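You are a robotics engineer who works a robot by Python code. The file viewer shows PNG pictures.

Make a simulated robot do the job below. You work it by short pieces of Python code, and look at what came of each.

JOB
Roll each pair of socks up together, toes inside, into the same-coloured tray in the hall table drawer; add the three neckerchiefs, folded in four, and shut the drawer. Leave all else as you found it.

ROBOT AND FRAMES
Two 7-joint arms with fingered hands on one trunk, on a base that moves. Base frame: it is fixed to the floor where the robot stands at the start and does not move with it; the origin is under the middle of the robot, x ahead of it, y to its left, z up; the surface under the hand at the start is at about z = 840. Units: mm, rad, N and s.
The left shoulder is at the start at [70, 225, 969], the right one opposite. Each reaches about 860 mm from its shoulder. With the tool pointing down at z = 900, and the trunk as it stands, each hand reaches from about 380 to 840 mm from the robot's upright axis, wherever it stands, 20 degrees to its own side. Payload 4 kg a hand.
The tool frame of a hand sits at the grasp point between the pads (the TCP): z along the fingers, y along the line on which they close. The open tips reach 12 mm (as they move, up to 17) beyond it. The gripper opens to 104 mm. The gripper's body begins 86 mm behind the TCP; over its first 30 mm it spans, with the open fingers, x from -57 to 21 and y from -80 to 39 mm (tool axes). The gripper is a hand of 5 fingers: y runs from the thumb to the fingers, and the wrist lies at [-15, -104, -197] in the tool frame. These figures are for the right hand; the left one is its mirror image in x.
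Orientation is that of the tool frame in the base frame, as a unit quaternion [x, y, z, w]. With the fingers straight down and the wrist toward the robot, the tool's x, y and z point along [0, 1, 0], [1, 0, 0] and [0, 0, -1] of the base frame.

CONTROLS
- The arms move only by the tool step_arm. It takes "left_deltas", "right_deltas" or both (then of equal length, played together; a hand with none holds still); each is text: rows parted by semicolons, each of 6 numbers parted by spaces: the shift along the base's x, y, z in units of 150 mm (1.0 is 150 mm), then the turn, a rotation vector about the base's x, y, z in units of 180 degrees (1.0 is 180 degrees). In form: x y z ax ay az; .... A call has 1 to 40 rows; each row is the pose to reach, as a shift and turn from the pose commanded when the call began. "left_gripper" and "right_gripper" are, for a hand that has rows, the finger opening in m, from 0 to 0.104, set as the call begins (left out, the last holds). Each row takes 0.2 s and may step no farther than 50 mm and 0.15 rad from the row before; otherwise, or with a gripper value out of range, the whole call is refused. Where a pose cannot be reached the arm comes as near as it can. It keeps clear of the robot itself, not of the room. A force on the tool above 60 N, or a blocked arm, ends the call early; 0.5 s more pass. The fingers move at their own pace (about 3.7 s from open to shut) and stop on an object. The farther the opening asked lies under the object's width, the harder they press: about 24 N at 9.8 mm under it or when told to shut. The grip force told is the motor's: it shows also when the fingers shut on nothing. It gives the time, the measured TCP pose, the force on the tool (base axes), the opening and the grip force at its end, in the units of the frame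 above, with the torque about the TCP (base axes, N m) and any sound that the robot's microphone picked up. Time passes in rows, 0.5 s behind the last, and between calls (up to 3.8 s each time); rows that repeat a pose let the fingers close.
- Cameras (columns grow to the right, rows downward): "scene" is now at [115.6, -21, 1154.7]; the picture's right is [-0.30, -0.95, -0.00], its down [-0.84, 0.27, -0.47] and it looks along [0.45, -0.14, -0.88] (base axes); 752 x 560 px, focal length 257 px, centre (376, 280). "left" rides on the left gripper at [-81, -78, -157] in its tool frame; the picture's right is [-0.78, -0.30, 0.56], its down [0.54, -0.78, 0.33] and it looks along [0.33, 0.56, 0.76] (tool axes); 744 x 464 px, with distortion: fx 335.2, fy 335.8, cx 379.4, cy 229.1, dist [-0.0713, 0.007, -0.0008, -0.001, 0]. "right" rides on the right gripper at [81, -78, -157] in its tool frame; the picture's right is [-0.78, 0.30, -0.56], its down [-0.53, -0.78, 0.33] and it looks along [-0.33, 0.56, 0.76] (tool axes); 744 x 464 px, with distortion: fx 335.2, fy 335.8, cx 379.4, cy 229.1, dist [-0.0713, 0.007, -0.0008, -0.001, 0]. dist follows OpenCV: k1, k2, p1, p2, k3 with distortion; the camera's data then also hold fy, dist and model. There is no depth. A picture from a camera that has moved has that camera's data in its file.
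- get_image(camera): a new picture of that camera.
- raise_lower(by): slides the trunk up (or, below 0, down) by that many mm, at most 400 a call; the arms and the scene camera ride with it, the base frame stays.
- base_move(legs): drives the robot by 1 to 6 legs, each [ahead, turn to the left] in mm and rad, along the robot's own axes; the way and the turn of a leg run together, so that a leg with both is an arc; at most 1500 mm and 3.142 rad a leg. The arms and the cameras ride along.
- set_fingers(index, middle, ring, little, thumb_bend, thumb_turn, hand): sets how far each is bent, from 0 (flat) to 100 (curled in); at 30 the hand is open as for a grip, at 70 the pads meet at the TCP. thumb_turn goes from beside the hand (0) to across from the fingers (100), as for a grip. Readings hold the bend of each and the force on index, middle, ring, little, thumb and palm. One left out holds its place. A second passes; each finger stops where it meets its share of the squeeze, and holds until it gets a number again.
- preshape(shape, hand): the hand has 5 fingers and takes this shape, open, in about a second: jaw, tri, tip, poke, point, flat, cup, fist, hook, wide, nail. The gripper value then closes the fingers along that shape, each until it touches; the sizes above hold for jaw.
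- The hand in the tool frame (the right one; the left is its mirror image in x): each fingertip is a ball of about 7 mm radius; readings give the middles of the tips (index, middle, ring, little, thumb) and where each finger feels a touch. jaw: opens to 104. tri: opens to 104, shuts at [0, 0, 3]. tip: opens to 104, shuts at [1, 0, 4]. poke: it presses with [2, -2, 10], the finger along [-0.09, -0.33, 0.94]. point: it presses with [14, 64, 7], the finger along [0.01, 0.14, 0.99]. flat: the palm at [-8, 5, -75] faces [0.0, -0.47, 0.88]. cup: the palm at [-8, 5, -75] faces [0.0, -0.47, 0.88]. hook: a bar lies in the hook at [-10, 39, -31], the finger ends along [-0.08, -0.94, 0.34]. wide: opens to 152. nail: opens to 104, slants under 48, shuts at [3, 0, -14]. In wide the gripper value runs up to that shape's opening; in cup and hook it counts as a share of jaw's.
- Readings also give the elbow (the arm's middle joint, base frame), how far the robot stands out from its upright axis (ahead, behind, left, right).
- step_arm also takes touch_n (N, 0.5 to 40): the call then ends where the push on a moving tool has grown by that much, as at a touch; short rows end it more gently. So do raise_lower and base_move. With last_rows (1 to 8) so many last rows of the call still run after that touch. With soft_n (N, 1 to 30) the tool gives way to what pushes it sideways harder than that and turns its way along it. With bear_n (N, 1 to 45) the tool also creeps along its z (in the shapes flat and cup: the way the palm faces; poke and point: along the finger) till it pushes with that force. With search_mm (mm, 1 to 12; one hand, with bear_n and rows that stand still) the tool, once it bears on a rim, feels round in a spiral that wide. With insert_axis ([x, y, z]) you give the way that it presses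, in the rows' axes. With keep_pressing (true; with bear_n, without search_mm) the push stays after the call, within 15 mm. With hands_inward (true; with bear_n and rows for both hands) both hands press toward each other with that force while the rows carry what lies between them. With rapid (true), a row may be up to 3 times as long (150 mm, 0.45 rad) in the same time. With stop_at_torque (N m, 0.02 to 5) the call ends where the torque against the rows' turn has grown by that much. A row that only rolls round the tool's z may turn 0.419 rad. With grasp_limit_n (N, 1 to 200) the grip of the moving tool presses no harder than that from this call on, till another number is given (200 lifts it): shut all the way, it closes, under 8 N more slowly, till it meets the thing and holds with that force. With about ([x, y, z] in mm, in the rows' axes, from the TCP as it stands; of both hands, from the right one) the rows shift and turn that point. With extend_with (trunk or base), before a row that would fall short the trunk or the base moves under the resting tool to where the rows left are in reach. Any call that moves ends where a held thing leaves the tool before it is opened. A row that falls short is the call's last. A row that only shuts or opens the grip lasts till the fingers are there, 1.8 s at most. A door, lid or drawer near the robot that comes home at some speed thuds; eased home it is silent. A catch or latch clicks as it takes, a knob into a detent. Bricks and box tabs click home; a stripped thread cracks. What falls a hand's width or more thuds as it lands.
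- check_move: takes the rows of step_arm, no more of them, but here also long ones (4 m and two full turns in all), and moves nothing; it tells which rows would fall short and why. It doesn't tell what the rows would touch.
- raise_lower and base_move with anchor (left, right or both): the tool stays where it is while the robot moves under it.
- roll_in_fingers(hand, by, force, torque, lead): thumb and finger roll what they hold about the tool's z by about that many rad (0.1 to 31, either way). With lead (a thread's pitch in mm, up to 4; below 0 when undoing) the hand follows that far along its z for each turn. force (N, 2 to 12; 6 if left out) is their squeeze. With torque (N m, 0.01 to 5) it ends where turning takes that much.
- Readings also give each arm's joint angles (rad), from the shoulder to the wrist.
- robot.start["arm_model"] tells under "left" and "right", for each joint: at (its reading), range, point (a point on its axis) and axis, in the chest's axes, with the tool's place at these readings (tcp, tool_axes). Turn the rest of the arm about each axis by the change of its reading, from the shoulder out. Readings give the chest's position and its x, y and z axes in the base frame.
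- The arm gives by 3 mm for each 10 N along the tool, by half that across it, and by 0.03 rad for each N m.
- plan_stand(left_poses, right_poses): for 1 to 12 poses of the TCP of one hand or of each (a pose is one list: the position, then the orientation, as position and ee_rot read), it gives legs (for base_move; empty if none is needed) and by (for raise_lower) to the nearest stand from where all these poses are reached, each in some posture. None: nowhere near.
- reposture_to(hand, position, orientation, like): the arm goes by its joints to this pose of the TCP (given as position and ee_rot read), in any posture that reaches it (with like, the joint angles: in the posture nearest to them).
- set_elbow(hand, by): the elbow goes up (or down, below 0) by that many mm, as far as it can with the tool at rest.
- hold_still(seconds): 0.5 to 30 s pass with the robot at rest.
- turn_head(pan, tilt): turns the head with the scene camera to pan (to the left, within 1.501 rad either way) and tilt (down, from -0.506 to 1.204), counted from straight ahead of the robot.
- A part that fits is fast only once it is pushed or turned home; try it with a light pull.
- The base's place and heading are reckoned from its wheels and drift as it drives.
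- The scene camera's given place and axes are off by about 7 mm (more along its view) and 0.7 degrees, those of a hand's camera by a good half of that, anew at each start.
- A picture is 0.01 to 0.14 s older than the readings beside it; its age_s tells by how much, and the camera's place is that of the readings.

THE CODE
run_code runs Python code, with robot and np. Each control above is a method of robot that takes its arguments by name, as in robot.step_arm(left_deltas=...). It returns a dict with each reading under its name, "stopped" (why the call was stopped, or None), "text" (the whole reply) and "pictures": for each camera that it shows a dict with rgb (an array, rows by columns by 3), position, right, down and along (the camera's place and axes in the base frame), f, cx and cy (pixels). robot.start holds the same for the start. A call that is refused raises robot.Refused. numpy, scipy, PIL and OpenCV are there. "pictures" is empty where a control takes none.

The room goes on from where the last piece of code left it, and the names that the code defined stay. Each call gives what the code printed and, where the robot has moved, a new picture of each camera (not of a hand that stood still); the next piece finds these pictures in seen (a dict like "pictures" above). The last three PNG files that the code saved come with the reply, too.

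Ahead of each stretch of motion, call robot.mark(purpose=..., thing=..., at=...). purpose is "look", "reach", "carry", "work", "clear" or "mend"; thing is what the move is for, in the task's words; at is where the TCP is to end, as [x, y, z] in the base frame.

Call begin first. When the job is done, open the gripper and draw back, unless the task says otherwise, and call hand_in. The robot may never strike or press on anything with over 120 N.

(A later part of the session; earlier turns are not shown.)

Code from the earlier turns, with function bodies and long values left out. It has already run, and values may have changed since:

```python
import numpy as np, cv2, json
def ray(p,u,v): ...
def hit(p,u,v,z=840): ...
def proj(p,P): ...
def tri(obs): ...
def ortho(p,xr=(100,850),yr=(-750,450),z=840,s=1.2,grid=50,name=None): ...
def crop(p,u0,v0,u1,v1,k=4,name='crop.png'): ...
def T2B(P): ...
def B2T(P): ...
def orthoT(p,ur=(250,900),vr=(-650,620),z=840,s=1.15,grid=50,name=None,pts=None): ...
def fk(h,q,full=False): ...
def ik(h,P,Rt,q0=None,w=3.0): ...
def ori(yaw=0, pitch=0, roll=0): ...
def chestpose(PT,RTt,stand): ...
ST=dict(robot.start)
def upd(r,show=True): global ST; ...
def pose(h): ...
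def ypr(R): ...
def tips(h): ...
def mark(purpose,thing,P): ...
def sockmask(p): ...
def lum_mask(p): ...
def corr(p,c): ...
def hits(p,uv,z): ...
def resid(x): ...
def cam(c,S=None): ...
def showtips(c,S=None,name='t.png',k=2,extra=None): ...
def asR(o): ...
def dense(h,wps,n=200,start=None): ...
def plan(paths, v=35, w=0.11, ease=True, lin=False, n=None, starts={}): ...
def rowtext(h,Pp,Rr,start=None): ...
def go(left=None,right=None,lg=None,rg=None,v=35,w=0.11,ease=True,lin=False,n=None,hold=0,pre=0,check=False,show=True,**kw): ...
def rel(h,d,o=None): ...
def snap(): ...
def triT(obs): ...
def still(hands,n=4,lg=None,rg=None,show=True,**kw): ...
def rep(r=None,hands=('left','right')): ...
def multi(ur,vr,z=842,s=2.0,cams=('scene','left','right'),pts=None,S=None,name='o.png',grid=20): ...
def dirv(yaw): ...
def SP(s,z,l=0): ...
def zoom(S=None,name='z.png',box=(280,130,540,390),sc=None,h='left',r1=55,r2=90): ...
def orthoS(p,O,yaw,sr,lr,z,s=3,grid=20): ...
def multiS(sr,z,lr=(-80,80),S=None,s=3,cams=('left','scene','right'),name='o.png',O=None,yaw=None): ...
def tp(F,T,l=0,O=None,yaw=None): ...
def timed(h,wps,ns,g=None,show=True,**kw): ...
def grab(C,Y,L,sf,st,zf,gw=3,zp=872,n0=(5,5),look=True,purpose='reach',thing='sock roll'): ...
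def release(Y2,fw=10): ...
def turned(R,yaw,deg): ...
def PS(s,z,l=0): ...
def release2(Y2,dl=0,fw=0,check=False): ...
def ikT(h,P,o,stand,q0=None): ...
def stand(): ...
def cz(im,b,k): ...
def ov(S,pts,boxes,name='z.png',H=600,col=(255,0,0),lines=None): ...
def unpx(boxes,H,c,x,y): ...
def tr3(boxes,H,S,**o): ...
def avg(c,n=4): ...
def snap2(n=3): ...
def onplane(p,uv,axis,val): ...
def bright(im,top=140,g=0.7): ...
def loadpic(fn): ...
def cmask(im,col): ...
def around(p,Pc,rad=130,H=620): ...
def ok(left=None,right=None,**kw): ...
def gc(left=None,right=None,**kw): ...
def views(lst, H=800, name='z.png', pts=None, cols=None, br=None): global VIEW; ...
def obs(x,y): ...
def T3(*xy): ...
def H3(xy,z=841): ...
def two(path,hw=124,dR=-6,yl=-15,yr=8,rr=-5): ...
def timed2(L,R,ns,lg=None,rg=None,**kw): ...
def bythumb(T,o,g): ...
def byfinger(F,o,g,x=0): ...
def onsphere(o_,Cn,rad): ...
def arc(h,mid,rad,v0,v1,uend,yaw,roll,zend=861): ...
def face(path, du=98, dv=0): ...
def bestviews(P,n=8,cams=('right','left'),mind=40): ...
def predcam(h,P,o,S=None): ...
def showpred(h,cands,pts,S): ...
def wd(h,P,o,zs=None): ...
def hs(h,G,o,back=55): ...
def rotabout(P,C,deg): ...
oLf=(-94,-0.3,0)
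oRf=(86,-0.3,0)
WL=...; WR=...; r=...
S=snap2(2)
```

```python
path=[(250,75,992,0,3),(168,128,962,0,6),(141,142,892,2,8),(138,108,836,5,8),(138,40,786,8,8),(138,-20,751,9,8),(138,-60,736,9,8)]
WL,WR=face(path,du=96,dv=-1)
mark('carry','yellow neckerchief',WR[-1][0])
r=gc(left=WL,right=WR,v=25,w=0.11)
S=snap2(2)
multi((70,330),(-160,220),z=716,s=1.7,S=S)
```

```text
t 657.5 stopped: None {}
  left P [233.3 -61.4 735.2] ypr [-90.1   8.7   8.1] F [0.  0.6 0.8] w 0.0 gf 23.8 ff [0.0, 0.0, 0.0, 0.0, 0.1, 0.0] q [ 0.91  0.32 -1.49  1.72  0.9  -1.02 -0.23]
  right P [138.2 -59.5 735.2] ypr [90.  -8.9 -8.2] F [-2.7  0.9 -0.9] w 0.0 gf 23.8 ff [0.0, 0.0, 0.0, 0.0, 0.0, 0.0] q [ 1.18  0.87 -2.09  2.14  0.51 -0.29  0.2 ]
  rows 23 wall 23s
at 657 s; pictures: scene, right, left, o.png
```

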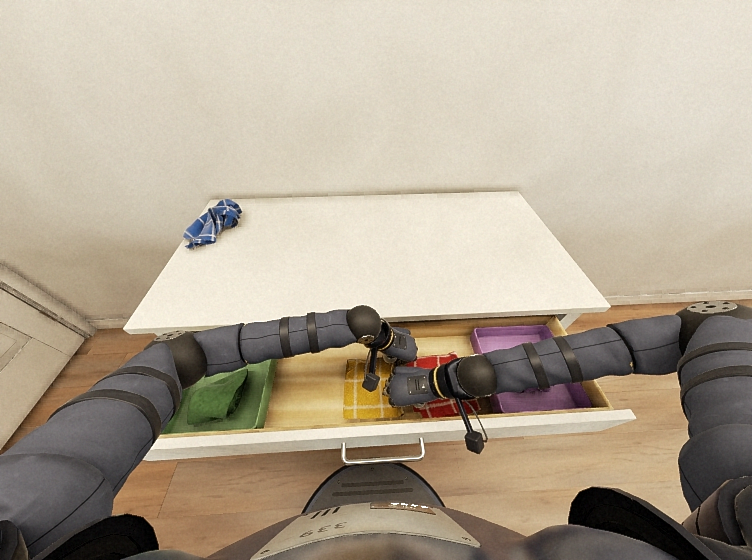

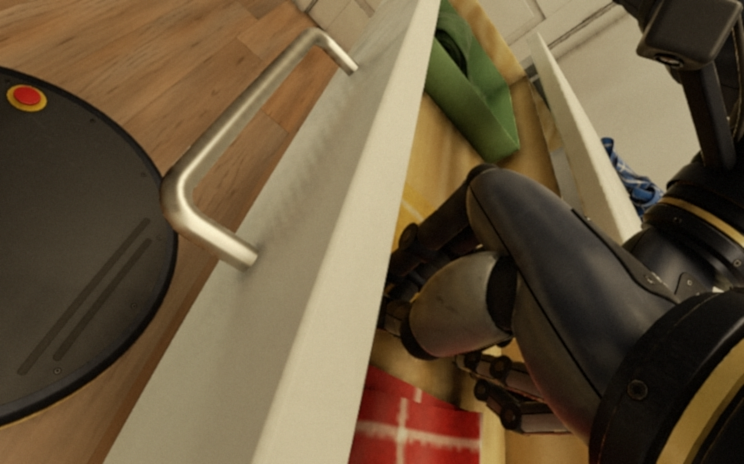

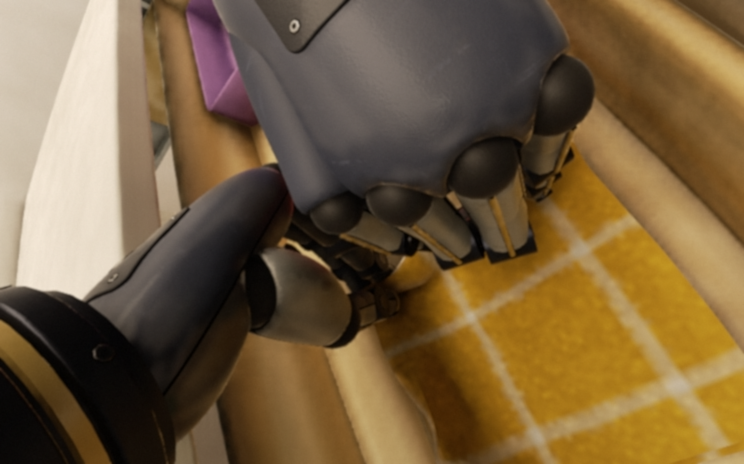

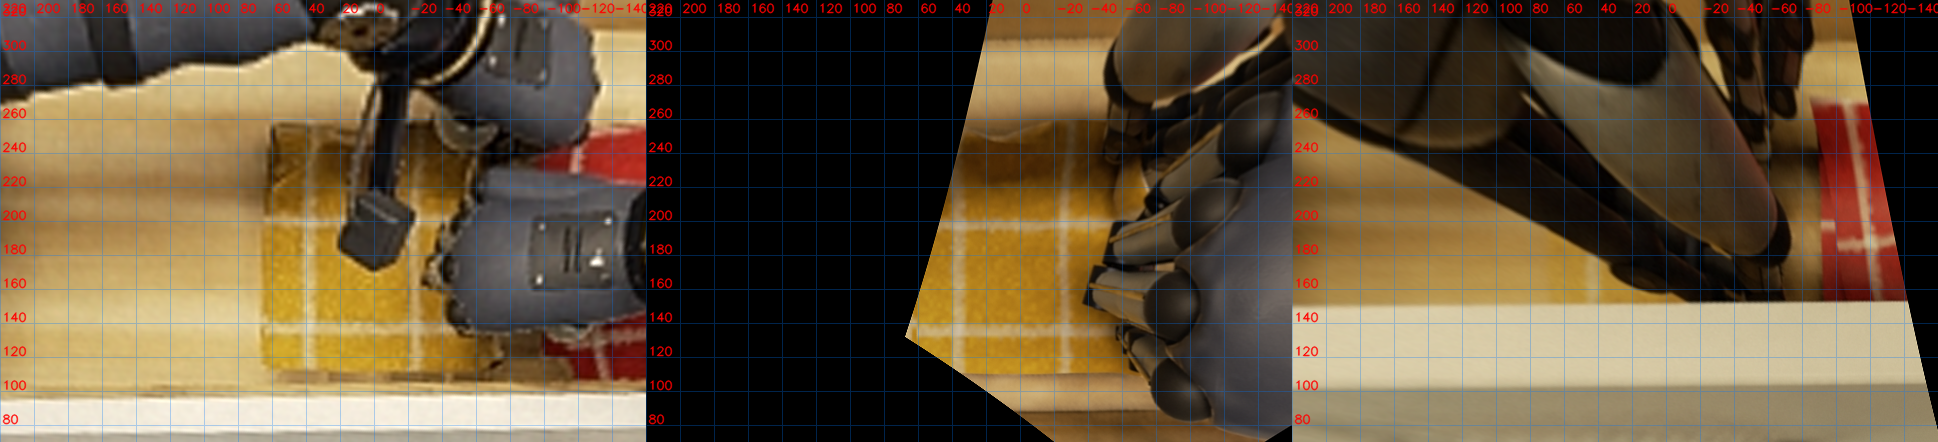

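```python
path=[(138,-60.5,736.5,9,8),(138,-68,748,8,8),(138,-73,775,6,8),(143,-66,850,2,8)]
WL,WR=face(path,du=96,dv=-1)
WL.append(((265,20,950),(-66,-6,4)));WR.append(((185,-120,955),(62,-8,0)))
mark('clear','yellow neckerchief',WR[-1][0])
r=timed2(WL,WR,[3,2,2,4,6],lg=28,rg=28)
S=snap2(3)
multi((70,330),(-160,220),z=716,s=1.7,S=S)
Sc=avg('scene',8)
B=bestviews((690,490,855),11)
print([(f,d,B2T(p['position']).round().tolist()) for f,p,d in B])
views([(Sc,(690,490,855),150)]+[(p,(690,490,855),150) for f,p,d in B],H=480,cols=4)
```

```text
t 661.4 stopped: None {}
  left P [265.3  20.7 950.5] ypr [-65.7  -6.    3.9] F [-2.2  0.2 -0.2] w 29.2 gf 0.0 ff [0.0, 0.0, 0.0, 0.1, 0.0, 0.0] q [ 1.04  0.66 -1.09  2.17  1.08 -1.18  0.2 ]
  right P [ 184.4 -120.1  955.5] ypr [62.2 -8.3  0.3] F [-2.2  0.8 -1.3] w 30.0 gf 0.2 ff [0.0, 0.0, 0.1, 0.0, 0.1, 0.1] q [ 1.97  1.21 -2.15  2.48  1.29 -0.56  0.29]
  wall 9s
[('pics/032_right.json', 252, [516.0, 364.0, 981.0]), ('pics/035_right.json', 292, [528.0, 344.0, 1045.0]), ('pics/024_right.json', 326, [490.0, 302.0, 1026.0]), ('pics/171_left.json', 337, [613.0, 214.0, 1038.0]), ('pics/192_left.json', 345, [551.0, 228.0, 1038.0]), ('pics/197_left.json', 400, [426.0, 283.0, 1078.0]), ('pics/177_left.json', 405, [477.0, 225.0, 1081.0]), ('pics/054_left.json', 413, [385.0, 277.0, 1042.0]), ('pics/111_left.json', 416, [463.0, 189.0, 1037.0]), ('pics/102_left.json', 418, [322.0, 355.0, 1007.0]), ('pics/159_left.json', 419, [327.0, 314.0, 978.0])]
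at 661 s; pictures: scene, right, left, o.png, z.png
```

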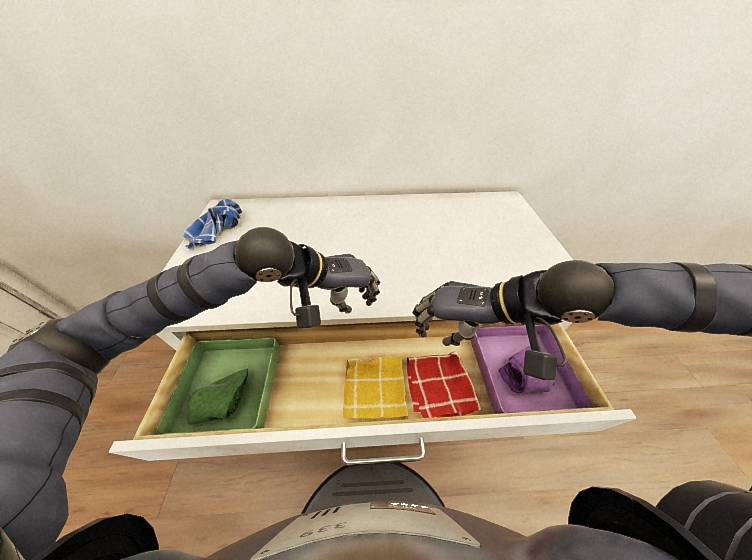

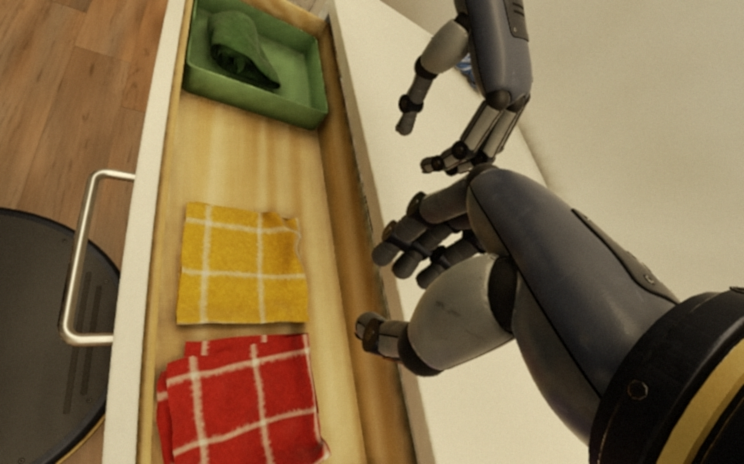

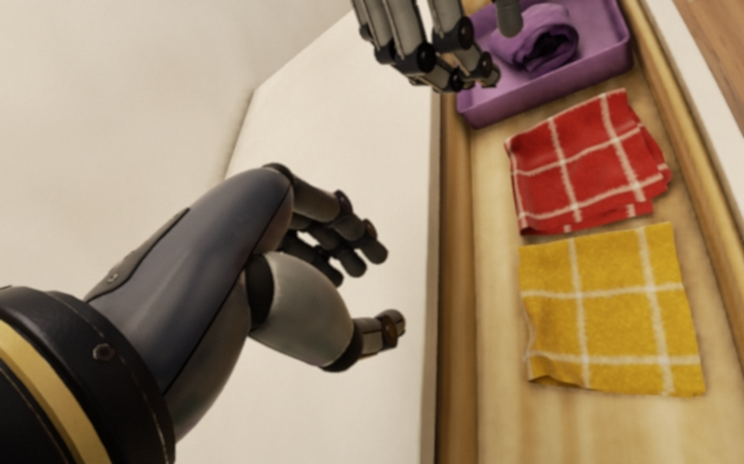

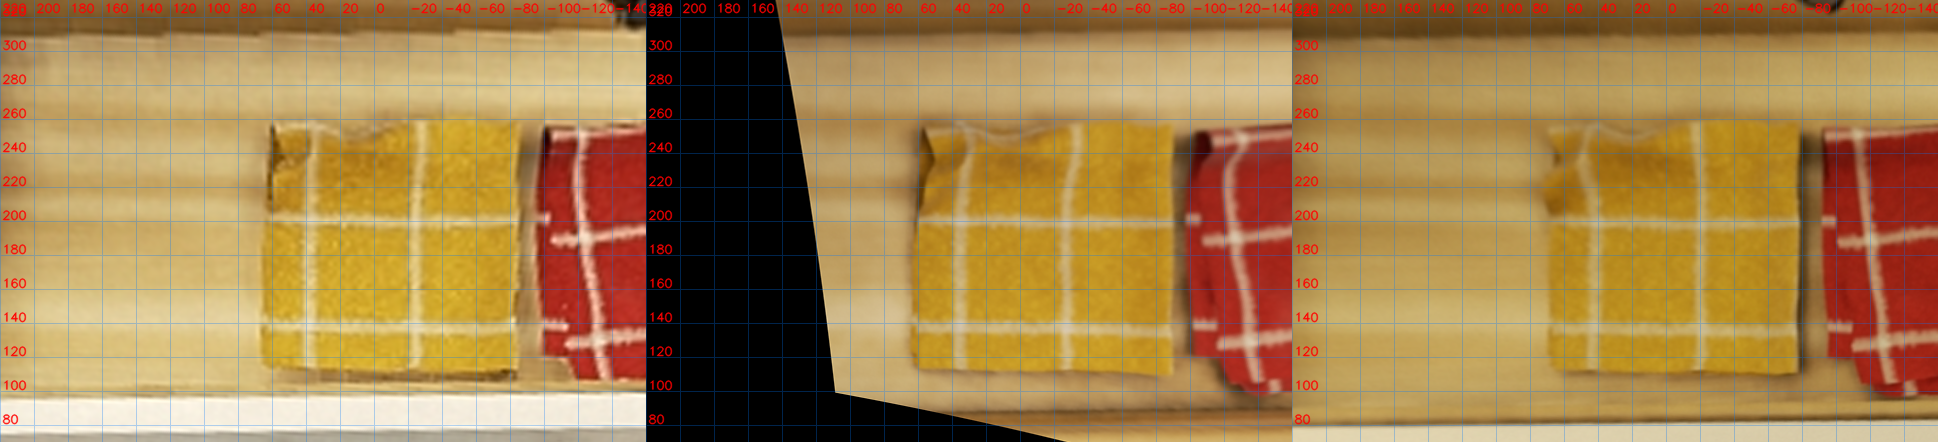

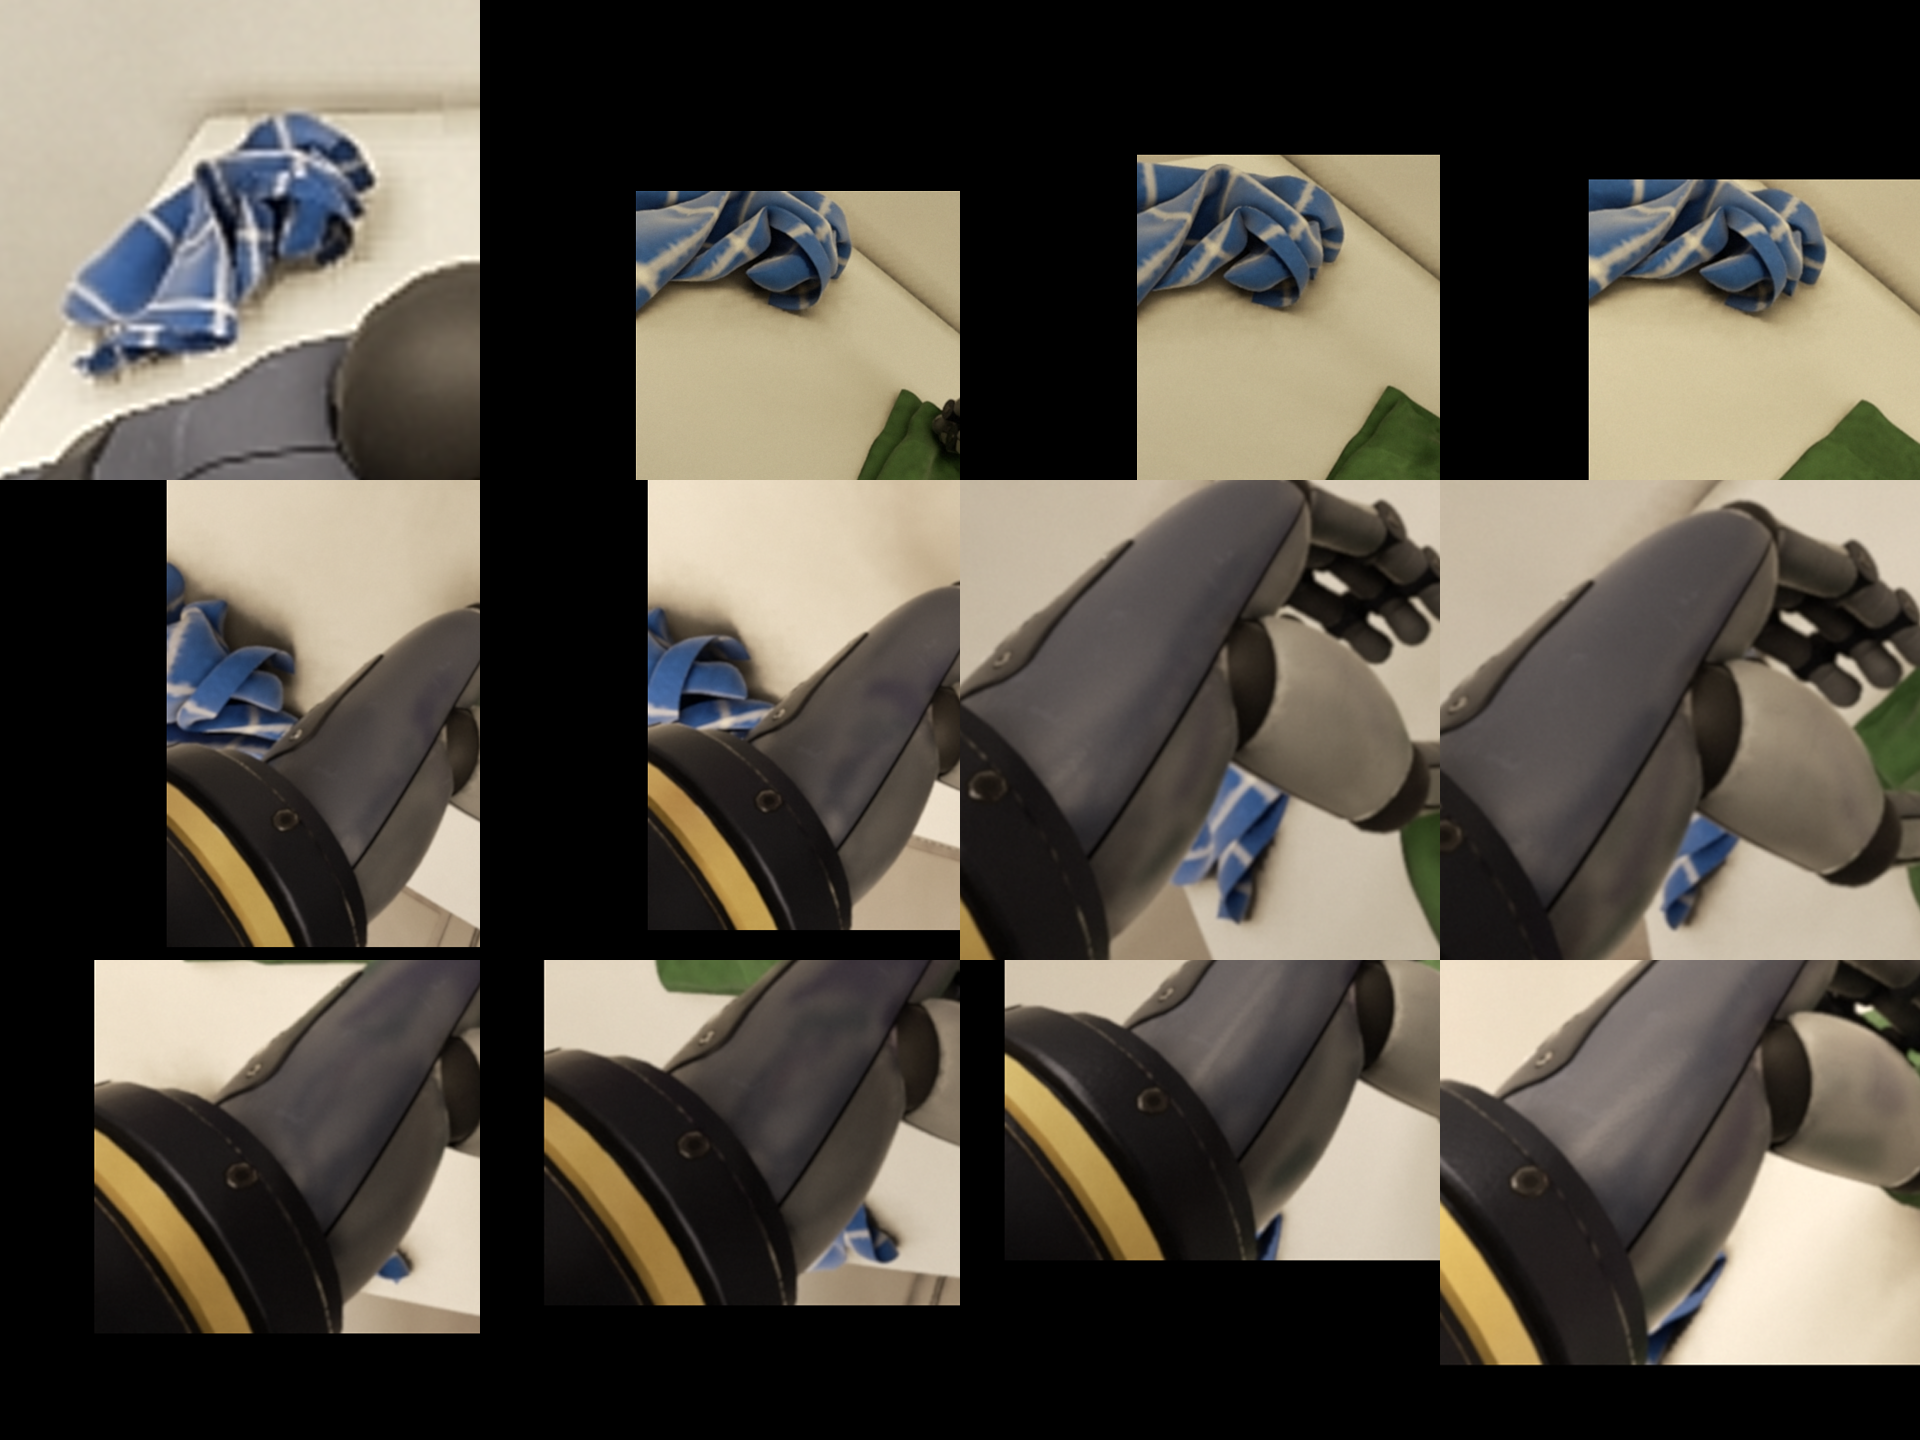

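```python
mark('reach','blue neckerchief',(520,535,930))
r=gc(left=[((385,290,975),(-28,-16,2)),((520,535,930),(8,-25,0))],right=[((290,-140,990),(30,-6,28)),((395,-150,1020),(0,-5,55))],v=36,w=0.12,rg=34)
S=snap2(4)
views([(S['left'],(630,500,855),110),(Sc,(630,500,855),110)],H=950,br=220)
```

```text
t 665.4 stopped: None {}
  left P [520.5 534.7 929.5] ypr [  7.8 -25.   -0.1] F [-0.6  0.8  0.6] w 29.2 gf 0.2 ff [0.1, 0.0, 0.0, 0.1, 0.0, 0.0] q [ 0.86  1.09 -0.8   1.24  0.95 -0.52  0.34]
  right P [ 395.5 -150.  1019.2] ypr [ 0.2 -5.1 54.8] F [-1.8 -0.2 -0.9] w 35.1 gf 0.0 ff [0.1, 0.1, 0.0, 0.0, 0.0, 0.0] q [ 1.87  1.11 -2.12  1.9   1.97 -0.12  0.72]
  rows 18 wall 3s
at 665 s; pictures: scene, right, left, z.png
```

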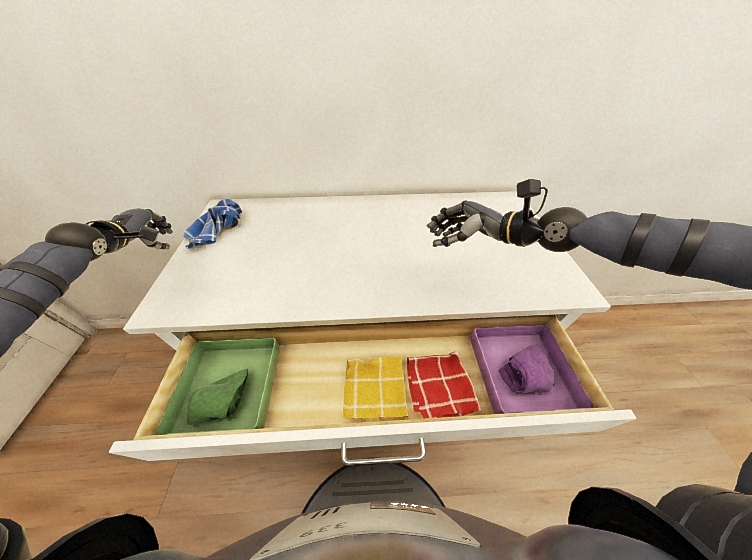

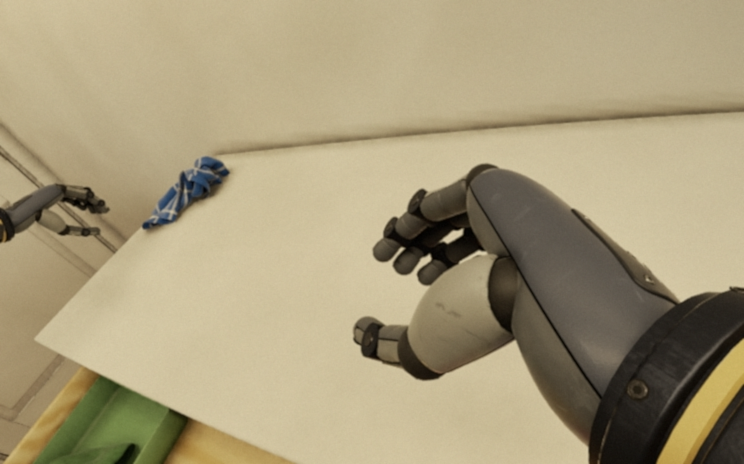

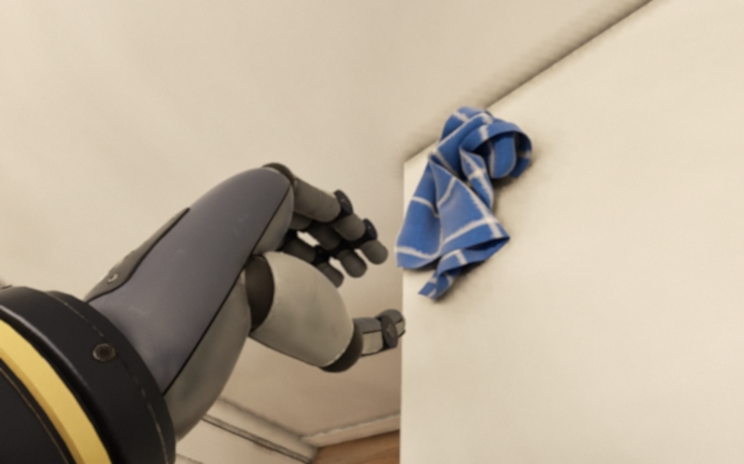

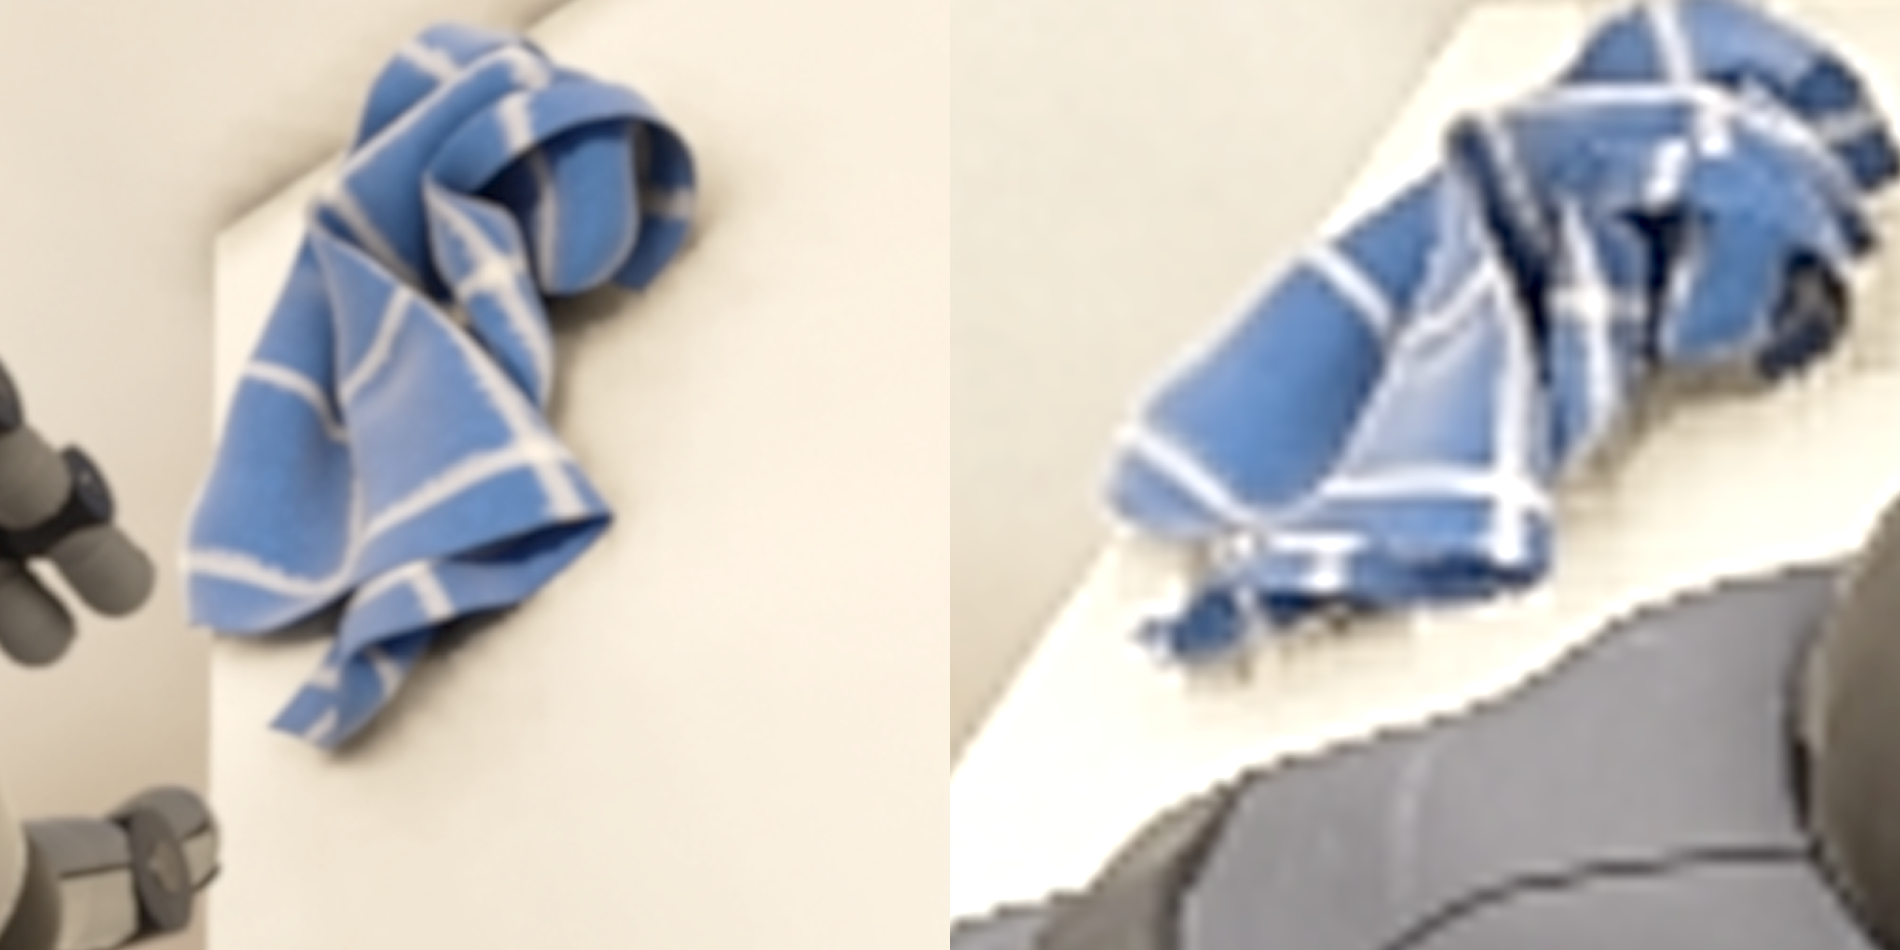

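```python
print(T3((268,727),(1135,635)),H3((268,727),845),H3((268,727),855))
C2=np.array([585,520,850.])
S=snap2(6)
L=[(S['left'],C2,45),(S['scene'],C2,45),(S['right'],C2,45)]+[(loadpic('pics/%s.json'%n),C2,45) for n in ('197_left','177_left')]
B=bestviews((585,520,850),14,mind=30)
print([(f,d,B2T(p['position']).round().tolist()) for f,p,d in B])
views(L,H=640,cols=3,br=200)
```

```text
(array([629.5, 590. , 810.1]), array([0.6, 0.6])) [593.2 566.3 845. ] [583.1 559.5 855. ]
[('pics/1461_left.json', 279, [395.0, 432.0, 1037.0]), ('pics/192_left.json', 346, [551.0, 228.0, 1038.0]), ('pics/495_left.json', 353, [321.0, 329.0, 993.0]), ('pics/165_left.json', 357, [597.0, 215.0, 1040.0]), ('pics/081_left.json', 359, [269.0, 428.0, 999.0]), ('pics/087_left.json', 360, [315.0, 362.0, 1032.0]), ('pics/197_left.json', 363, [426.0, 283.0, 1078.0]), ('pics/054_left.json', 366, [385.0, 277.0, 1042.0]), ('pics/189_left.json', 370, [368.0, 244.0, 977.0]), ('pics/069_left.json', 372, [317.0, 369.0, 1064.0]), ('pics/051_left.json', 373, [337.0, 342.0, 1069.0]), ('pics/041_left.json', 374, [244.0, 472.0, 1003.0]), ('pics/501_left.json', 384, [314.0, 323.0, 1043.0]), ('pics/152_left.json', 384, [467.0, 227.0, 1074.0])]
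at 665 s; pictures: z.png
```

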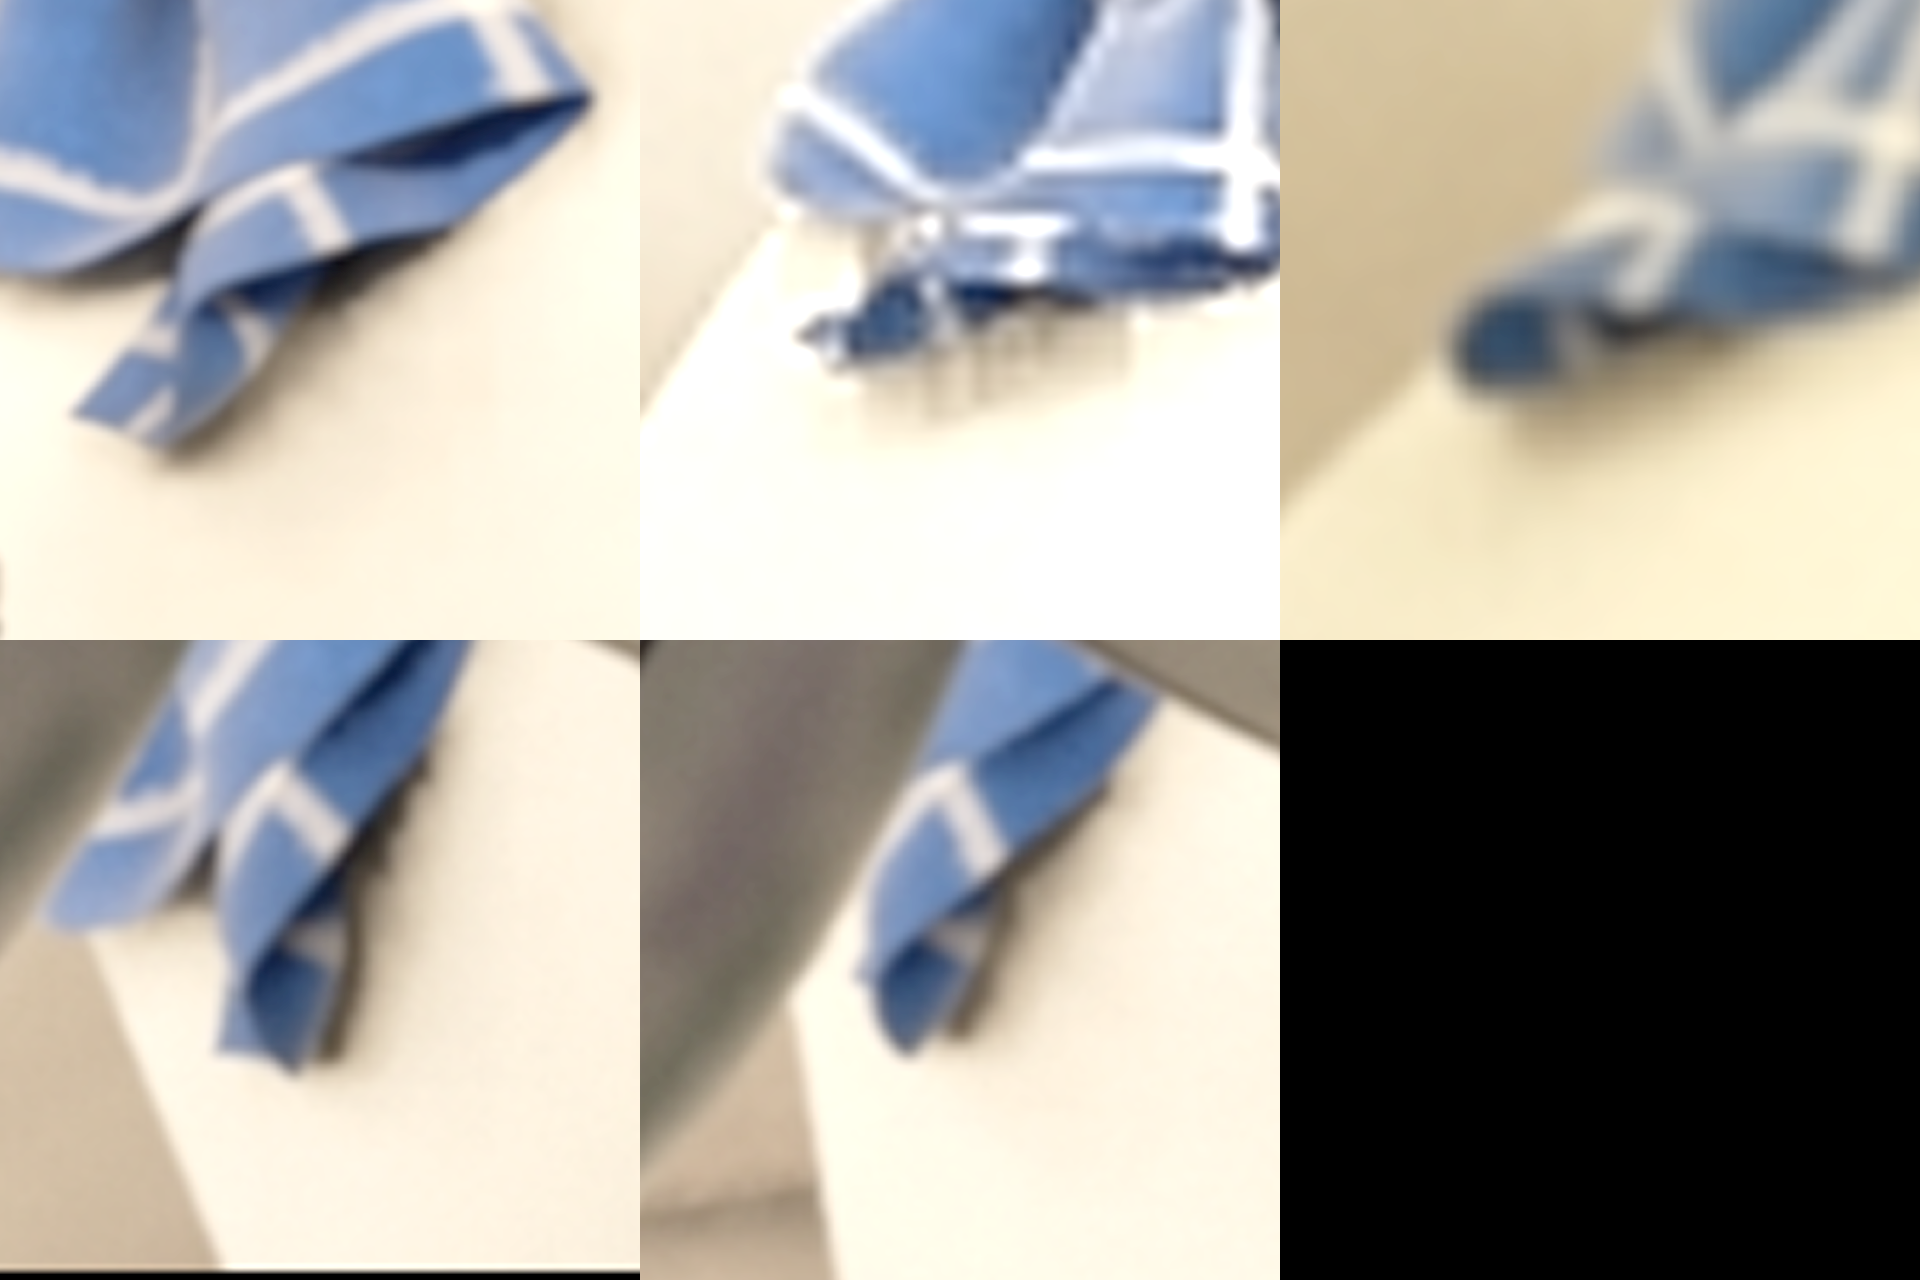

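```python
print('tip',T3((72,413),(217,1050),(800,335)),T3((72,413),(217,1050)))
print('front',T3((165,448),(297,1075),(908,1055),(840,372)))
print('hem line2',T3((340,250),(1025,277),(1632,295),(340,848),(993,870)))
print('cross2',T3((300,180),(283,775),(948,775),(1025,222)))
print('inner cross',T3((258,338),(335,945),(975,945)))
print('fold',T3((592,97),(1168,700)))
print('left lobe',T3((60,925),(770,175)))
print(H3((72,413),848),H3((165,448),843))
```

```text
tip (array([610.4, 575.8, 825.8]), array([2.8, 2.5, 1.8])) (array([610.6, 577.3, 825.1]), array([2.5, 2.5]))
front (array([584.5, 550.5, 837.7]), array([3. , 2.8, 2. , 1.7]))
hem line2 (array([592.2, 510.3, 852. ]), array([3.8, 1.7, 4.8, 3.9, 2.5]))
cross2 (array([614.2, 518.7, 847.7]), array([2.1, 3.6, 1.8, 2. ]))
inner cross (array([593.8, 532.3, 838.3]), array([4.1, 2.9, 2.4]))
fold (array([603.5, 474.1, 846.2]), array([2.4, 2.4]))
left lobe (array([640.3, 582.1, 840.6]), array([2.3, 2.3]))
[590.5 563.9 848. ] [581.  550.8 843. ]
at 665 s; pictures: none, as the robot has not moved
```

```python
C2=np.array([615,545,860.])
L=[(S['left'],C2,60),(S['scene'],C2,60),(S['right'],C2,60)]
B=bestviews((615,550,860),40,cams=('right',),mind=25)
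print([(f,d,B2T(p['position']).round().tolist()) for f,p,d in B][:14])
L+=[(p,C2,60) for f,p,d in B[:9]]
views(L,H=490,cols=4,br=200)
```

```text
[('pics/167_right.json', 617, [407.0, -2.0, 1036.0]), ('pics/1007_right.json', 691, [276.0, -36.0, 1007.0]), ('pics/1025_right.json', 744, [248.0, -34.0, 1140.0]), ('pics/818_right.json', 772, [273.0, -114.0, 1063.0]), ('pics/811_right.json', 790, [274.0, -149.0, 1009.0]), ('pics/1239_right.json', 796, [410.0, -170.0, 1132.0]), ('pics/829_right.json', 797, [264.0, -145.0, 1034.0]), ('pics/349_right.json', 804, [419.0, -208.0, 1036.0]), ('pics/789_right.json', 805, [291.0, -172.0, 1012.0]), ('pics/804_right.json', 807, [270.0, -170.0, 984.0]), ('pics/1218_right.json', 863, [429.0, -239.0, 1154.0]), ('pics/1193_right.json', 880, [395.0, -259.0, 1126.0]), ('pics/861_right.json', 892, [239.0, -233.0, 1061.0]), ('pics/1459_right.json', 897, [304.0, -229.0, 1171.0])]
at 665 s; pictures: z.png
```

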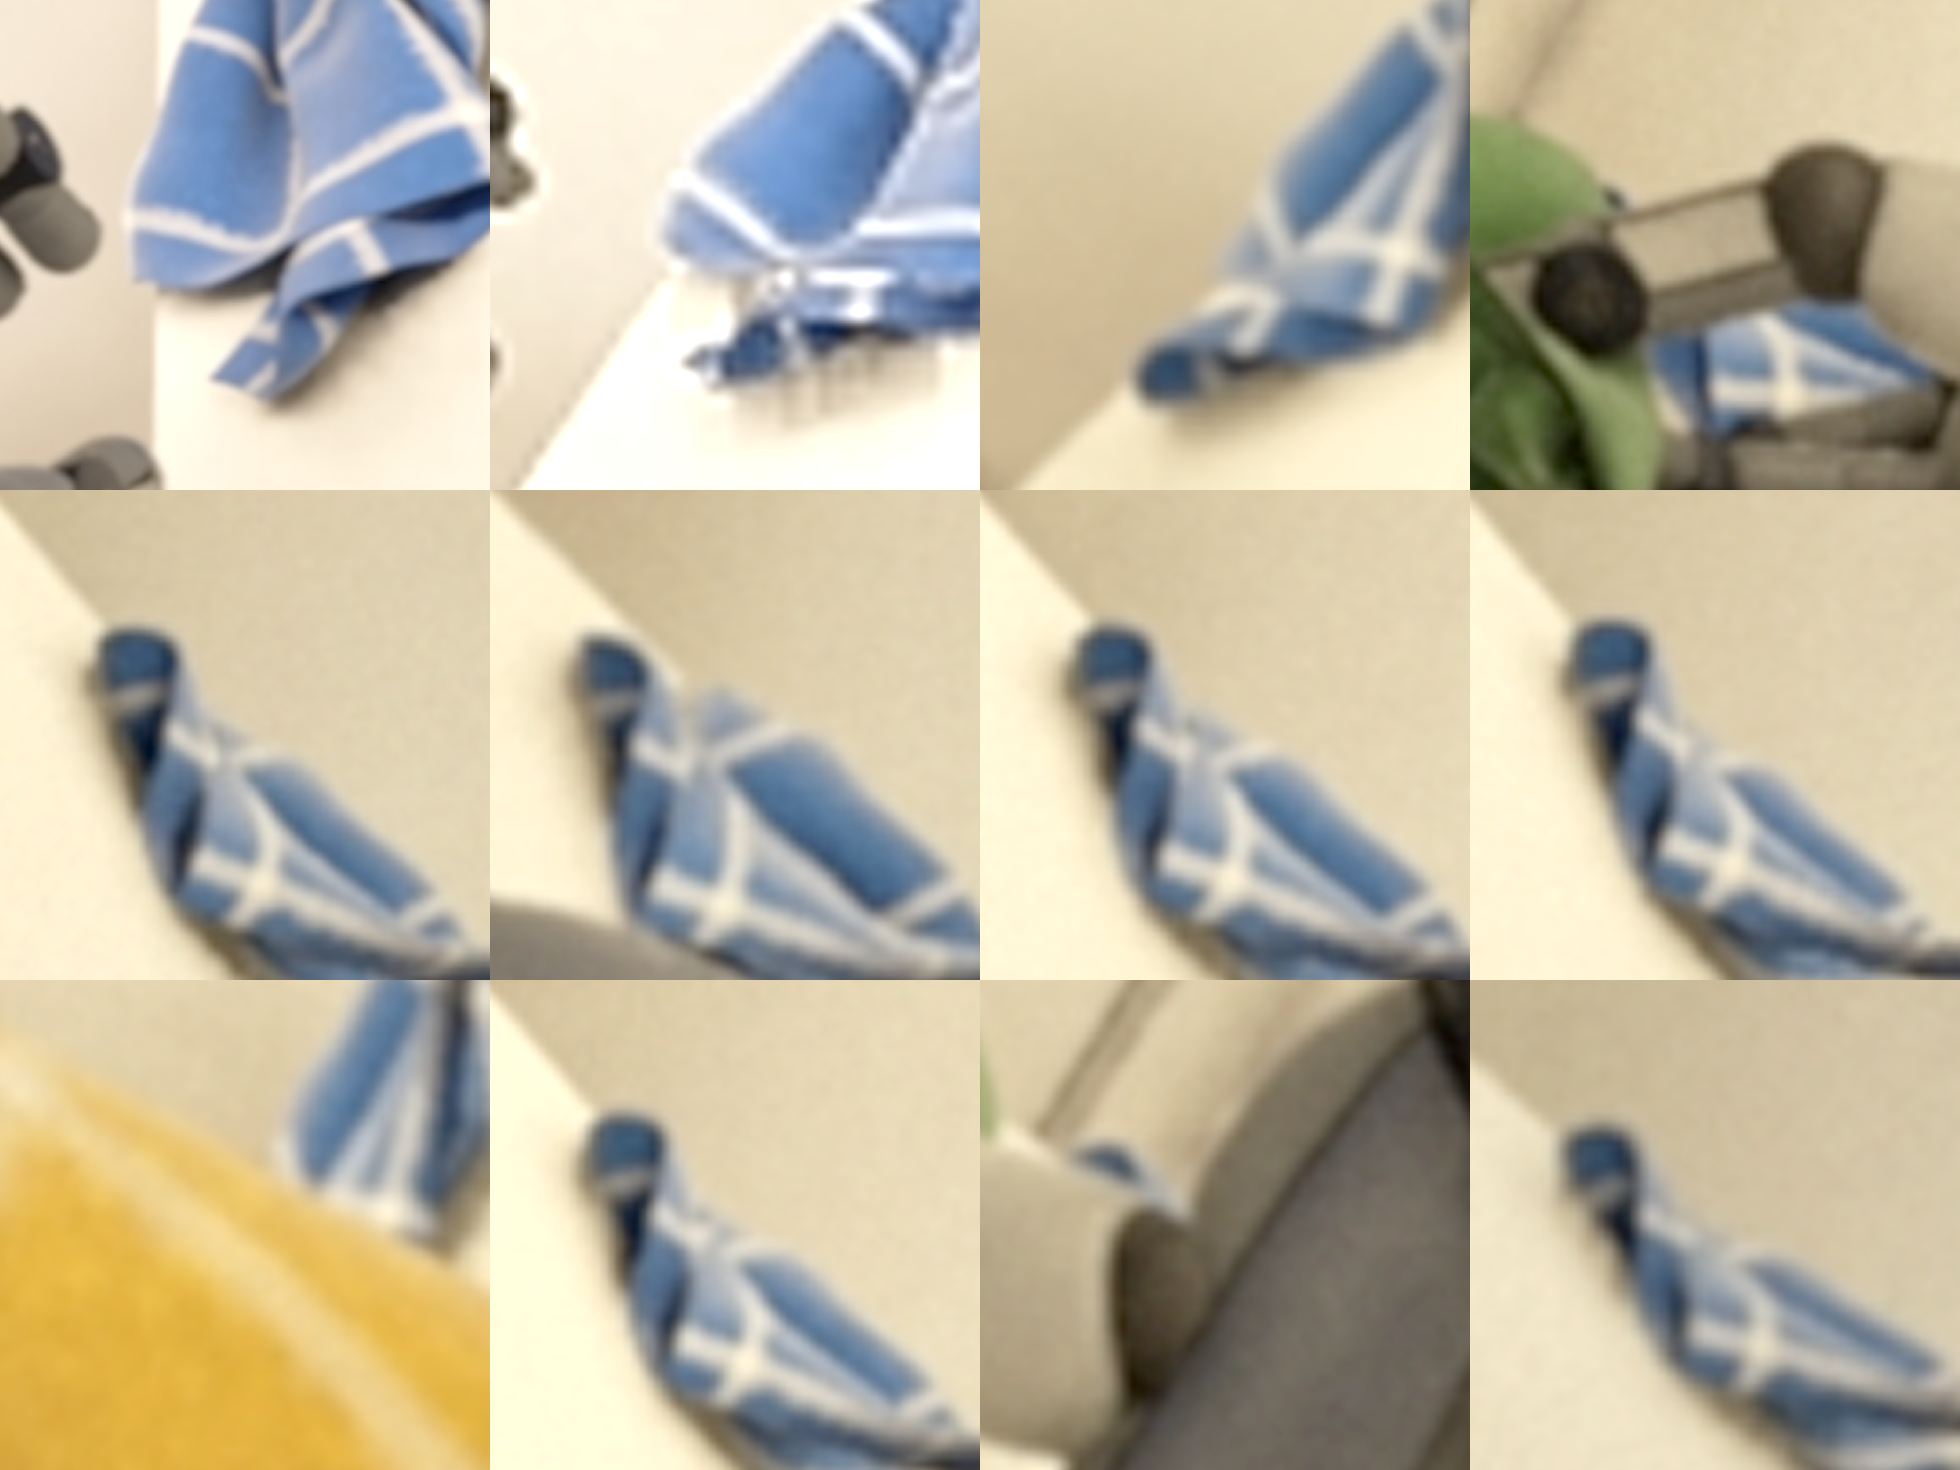

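```python
oL=(22,-32,0);G=np.array([607,537,868.]);hd=np.array([np.cos(np.radians(22)),np.sin(np.radians(22)),0])
mark('reach','blue neckerchief',G)
r=gc(left=[(G-hd*62+[0,0,22],(19,-31,0)),(G-hd*48+[0,0,3],oL)],v=20)
print(tips('left').round())
S=snap2(4)
views([(S[c],(590,530,855),50) for c in ('left','scene','right')],H=660,br=200,pts=[G])
```

```text
t 666.9 stopped: None {}
  left P [562.3 519.  870.4] ypr [ 21.7 -31.9   0.5] F [-1.   1.   0.5] w 29.2 gf 0.1 ff [0.0, 0.0, 0.0, 0.0, 0.0, 0.0] q [ 0.72  0.79 -0.59  1.11  0.11 -0.55  0.91]
  rows 6 wall 2s
[[582. 520. 878.]
 [576. 536. 878.]
 [569. 552. 882.]
 [559. 564. 893.]
 [546. 512. 856.]]
at 667 s; pictures: scene, left, z.png
```

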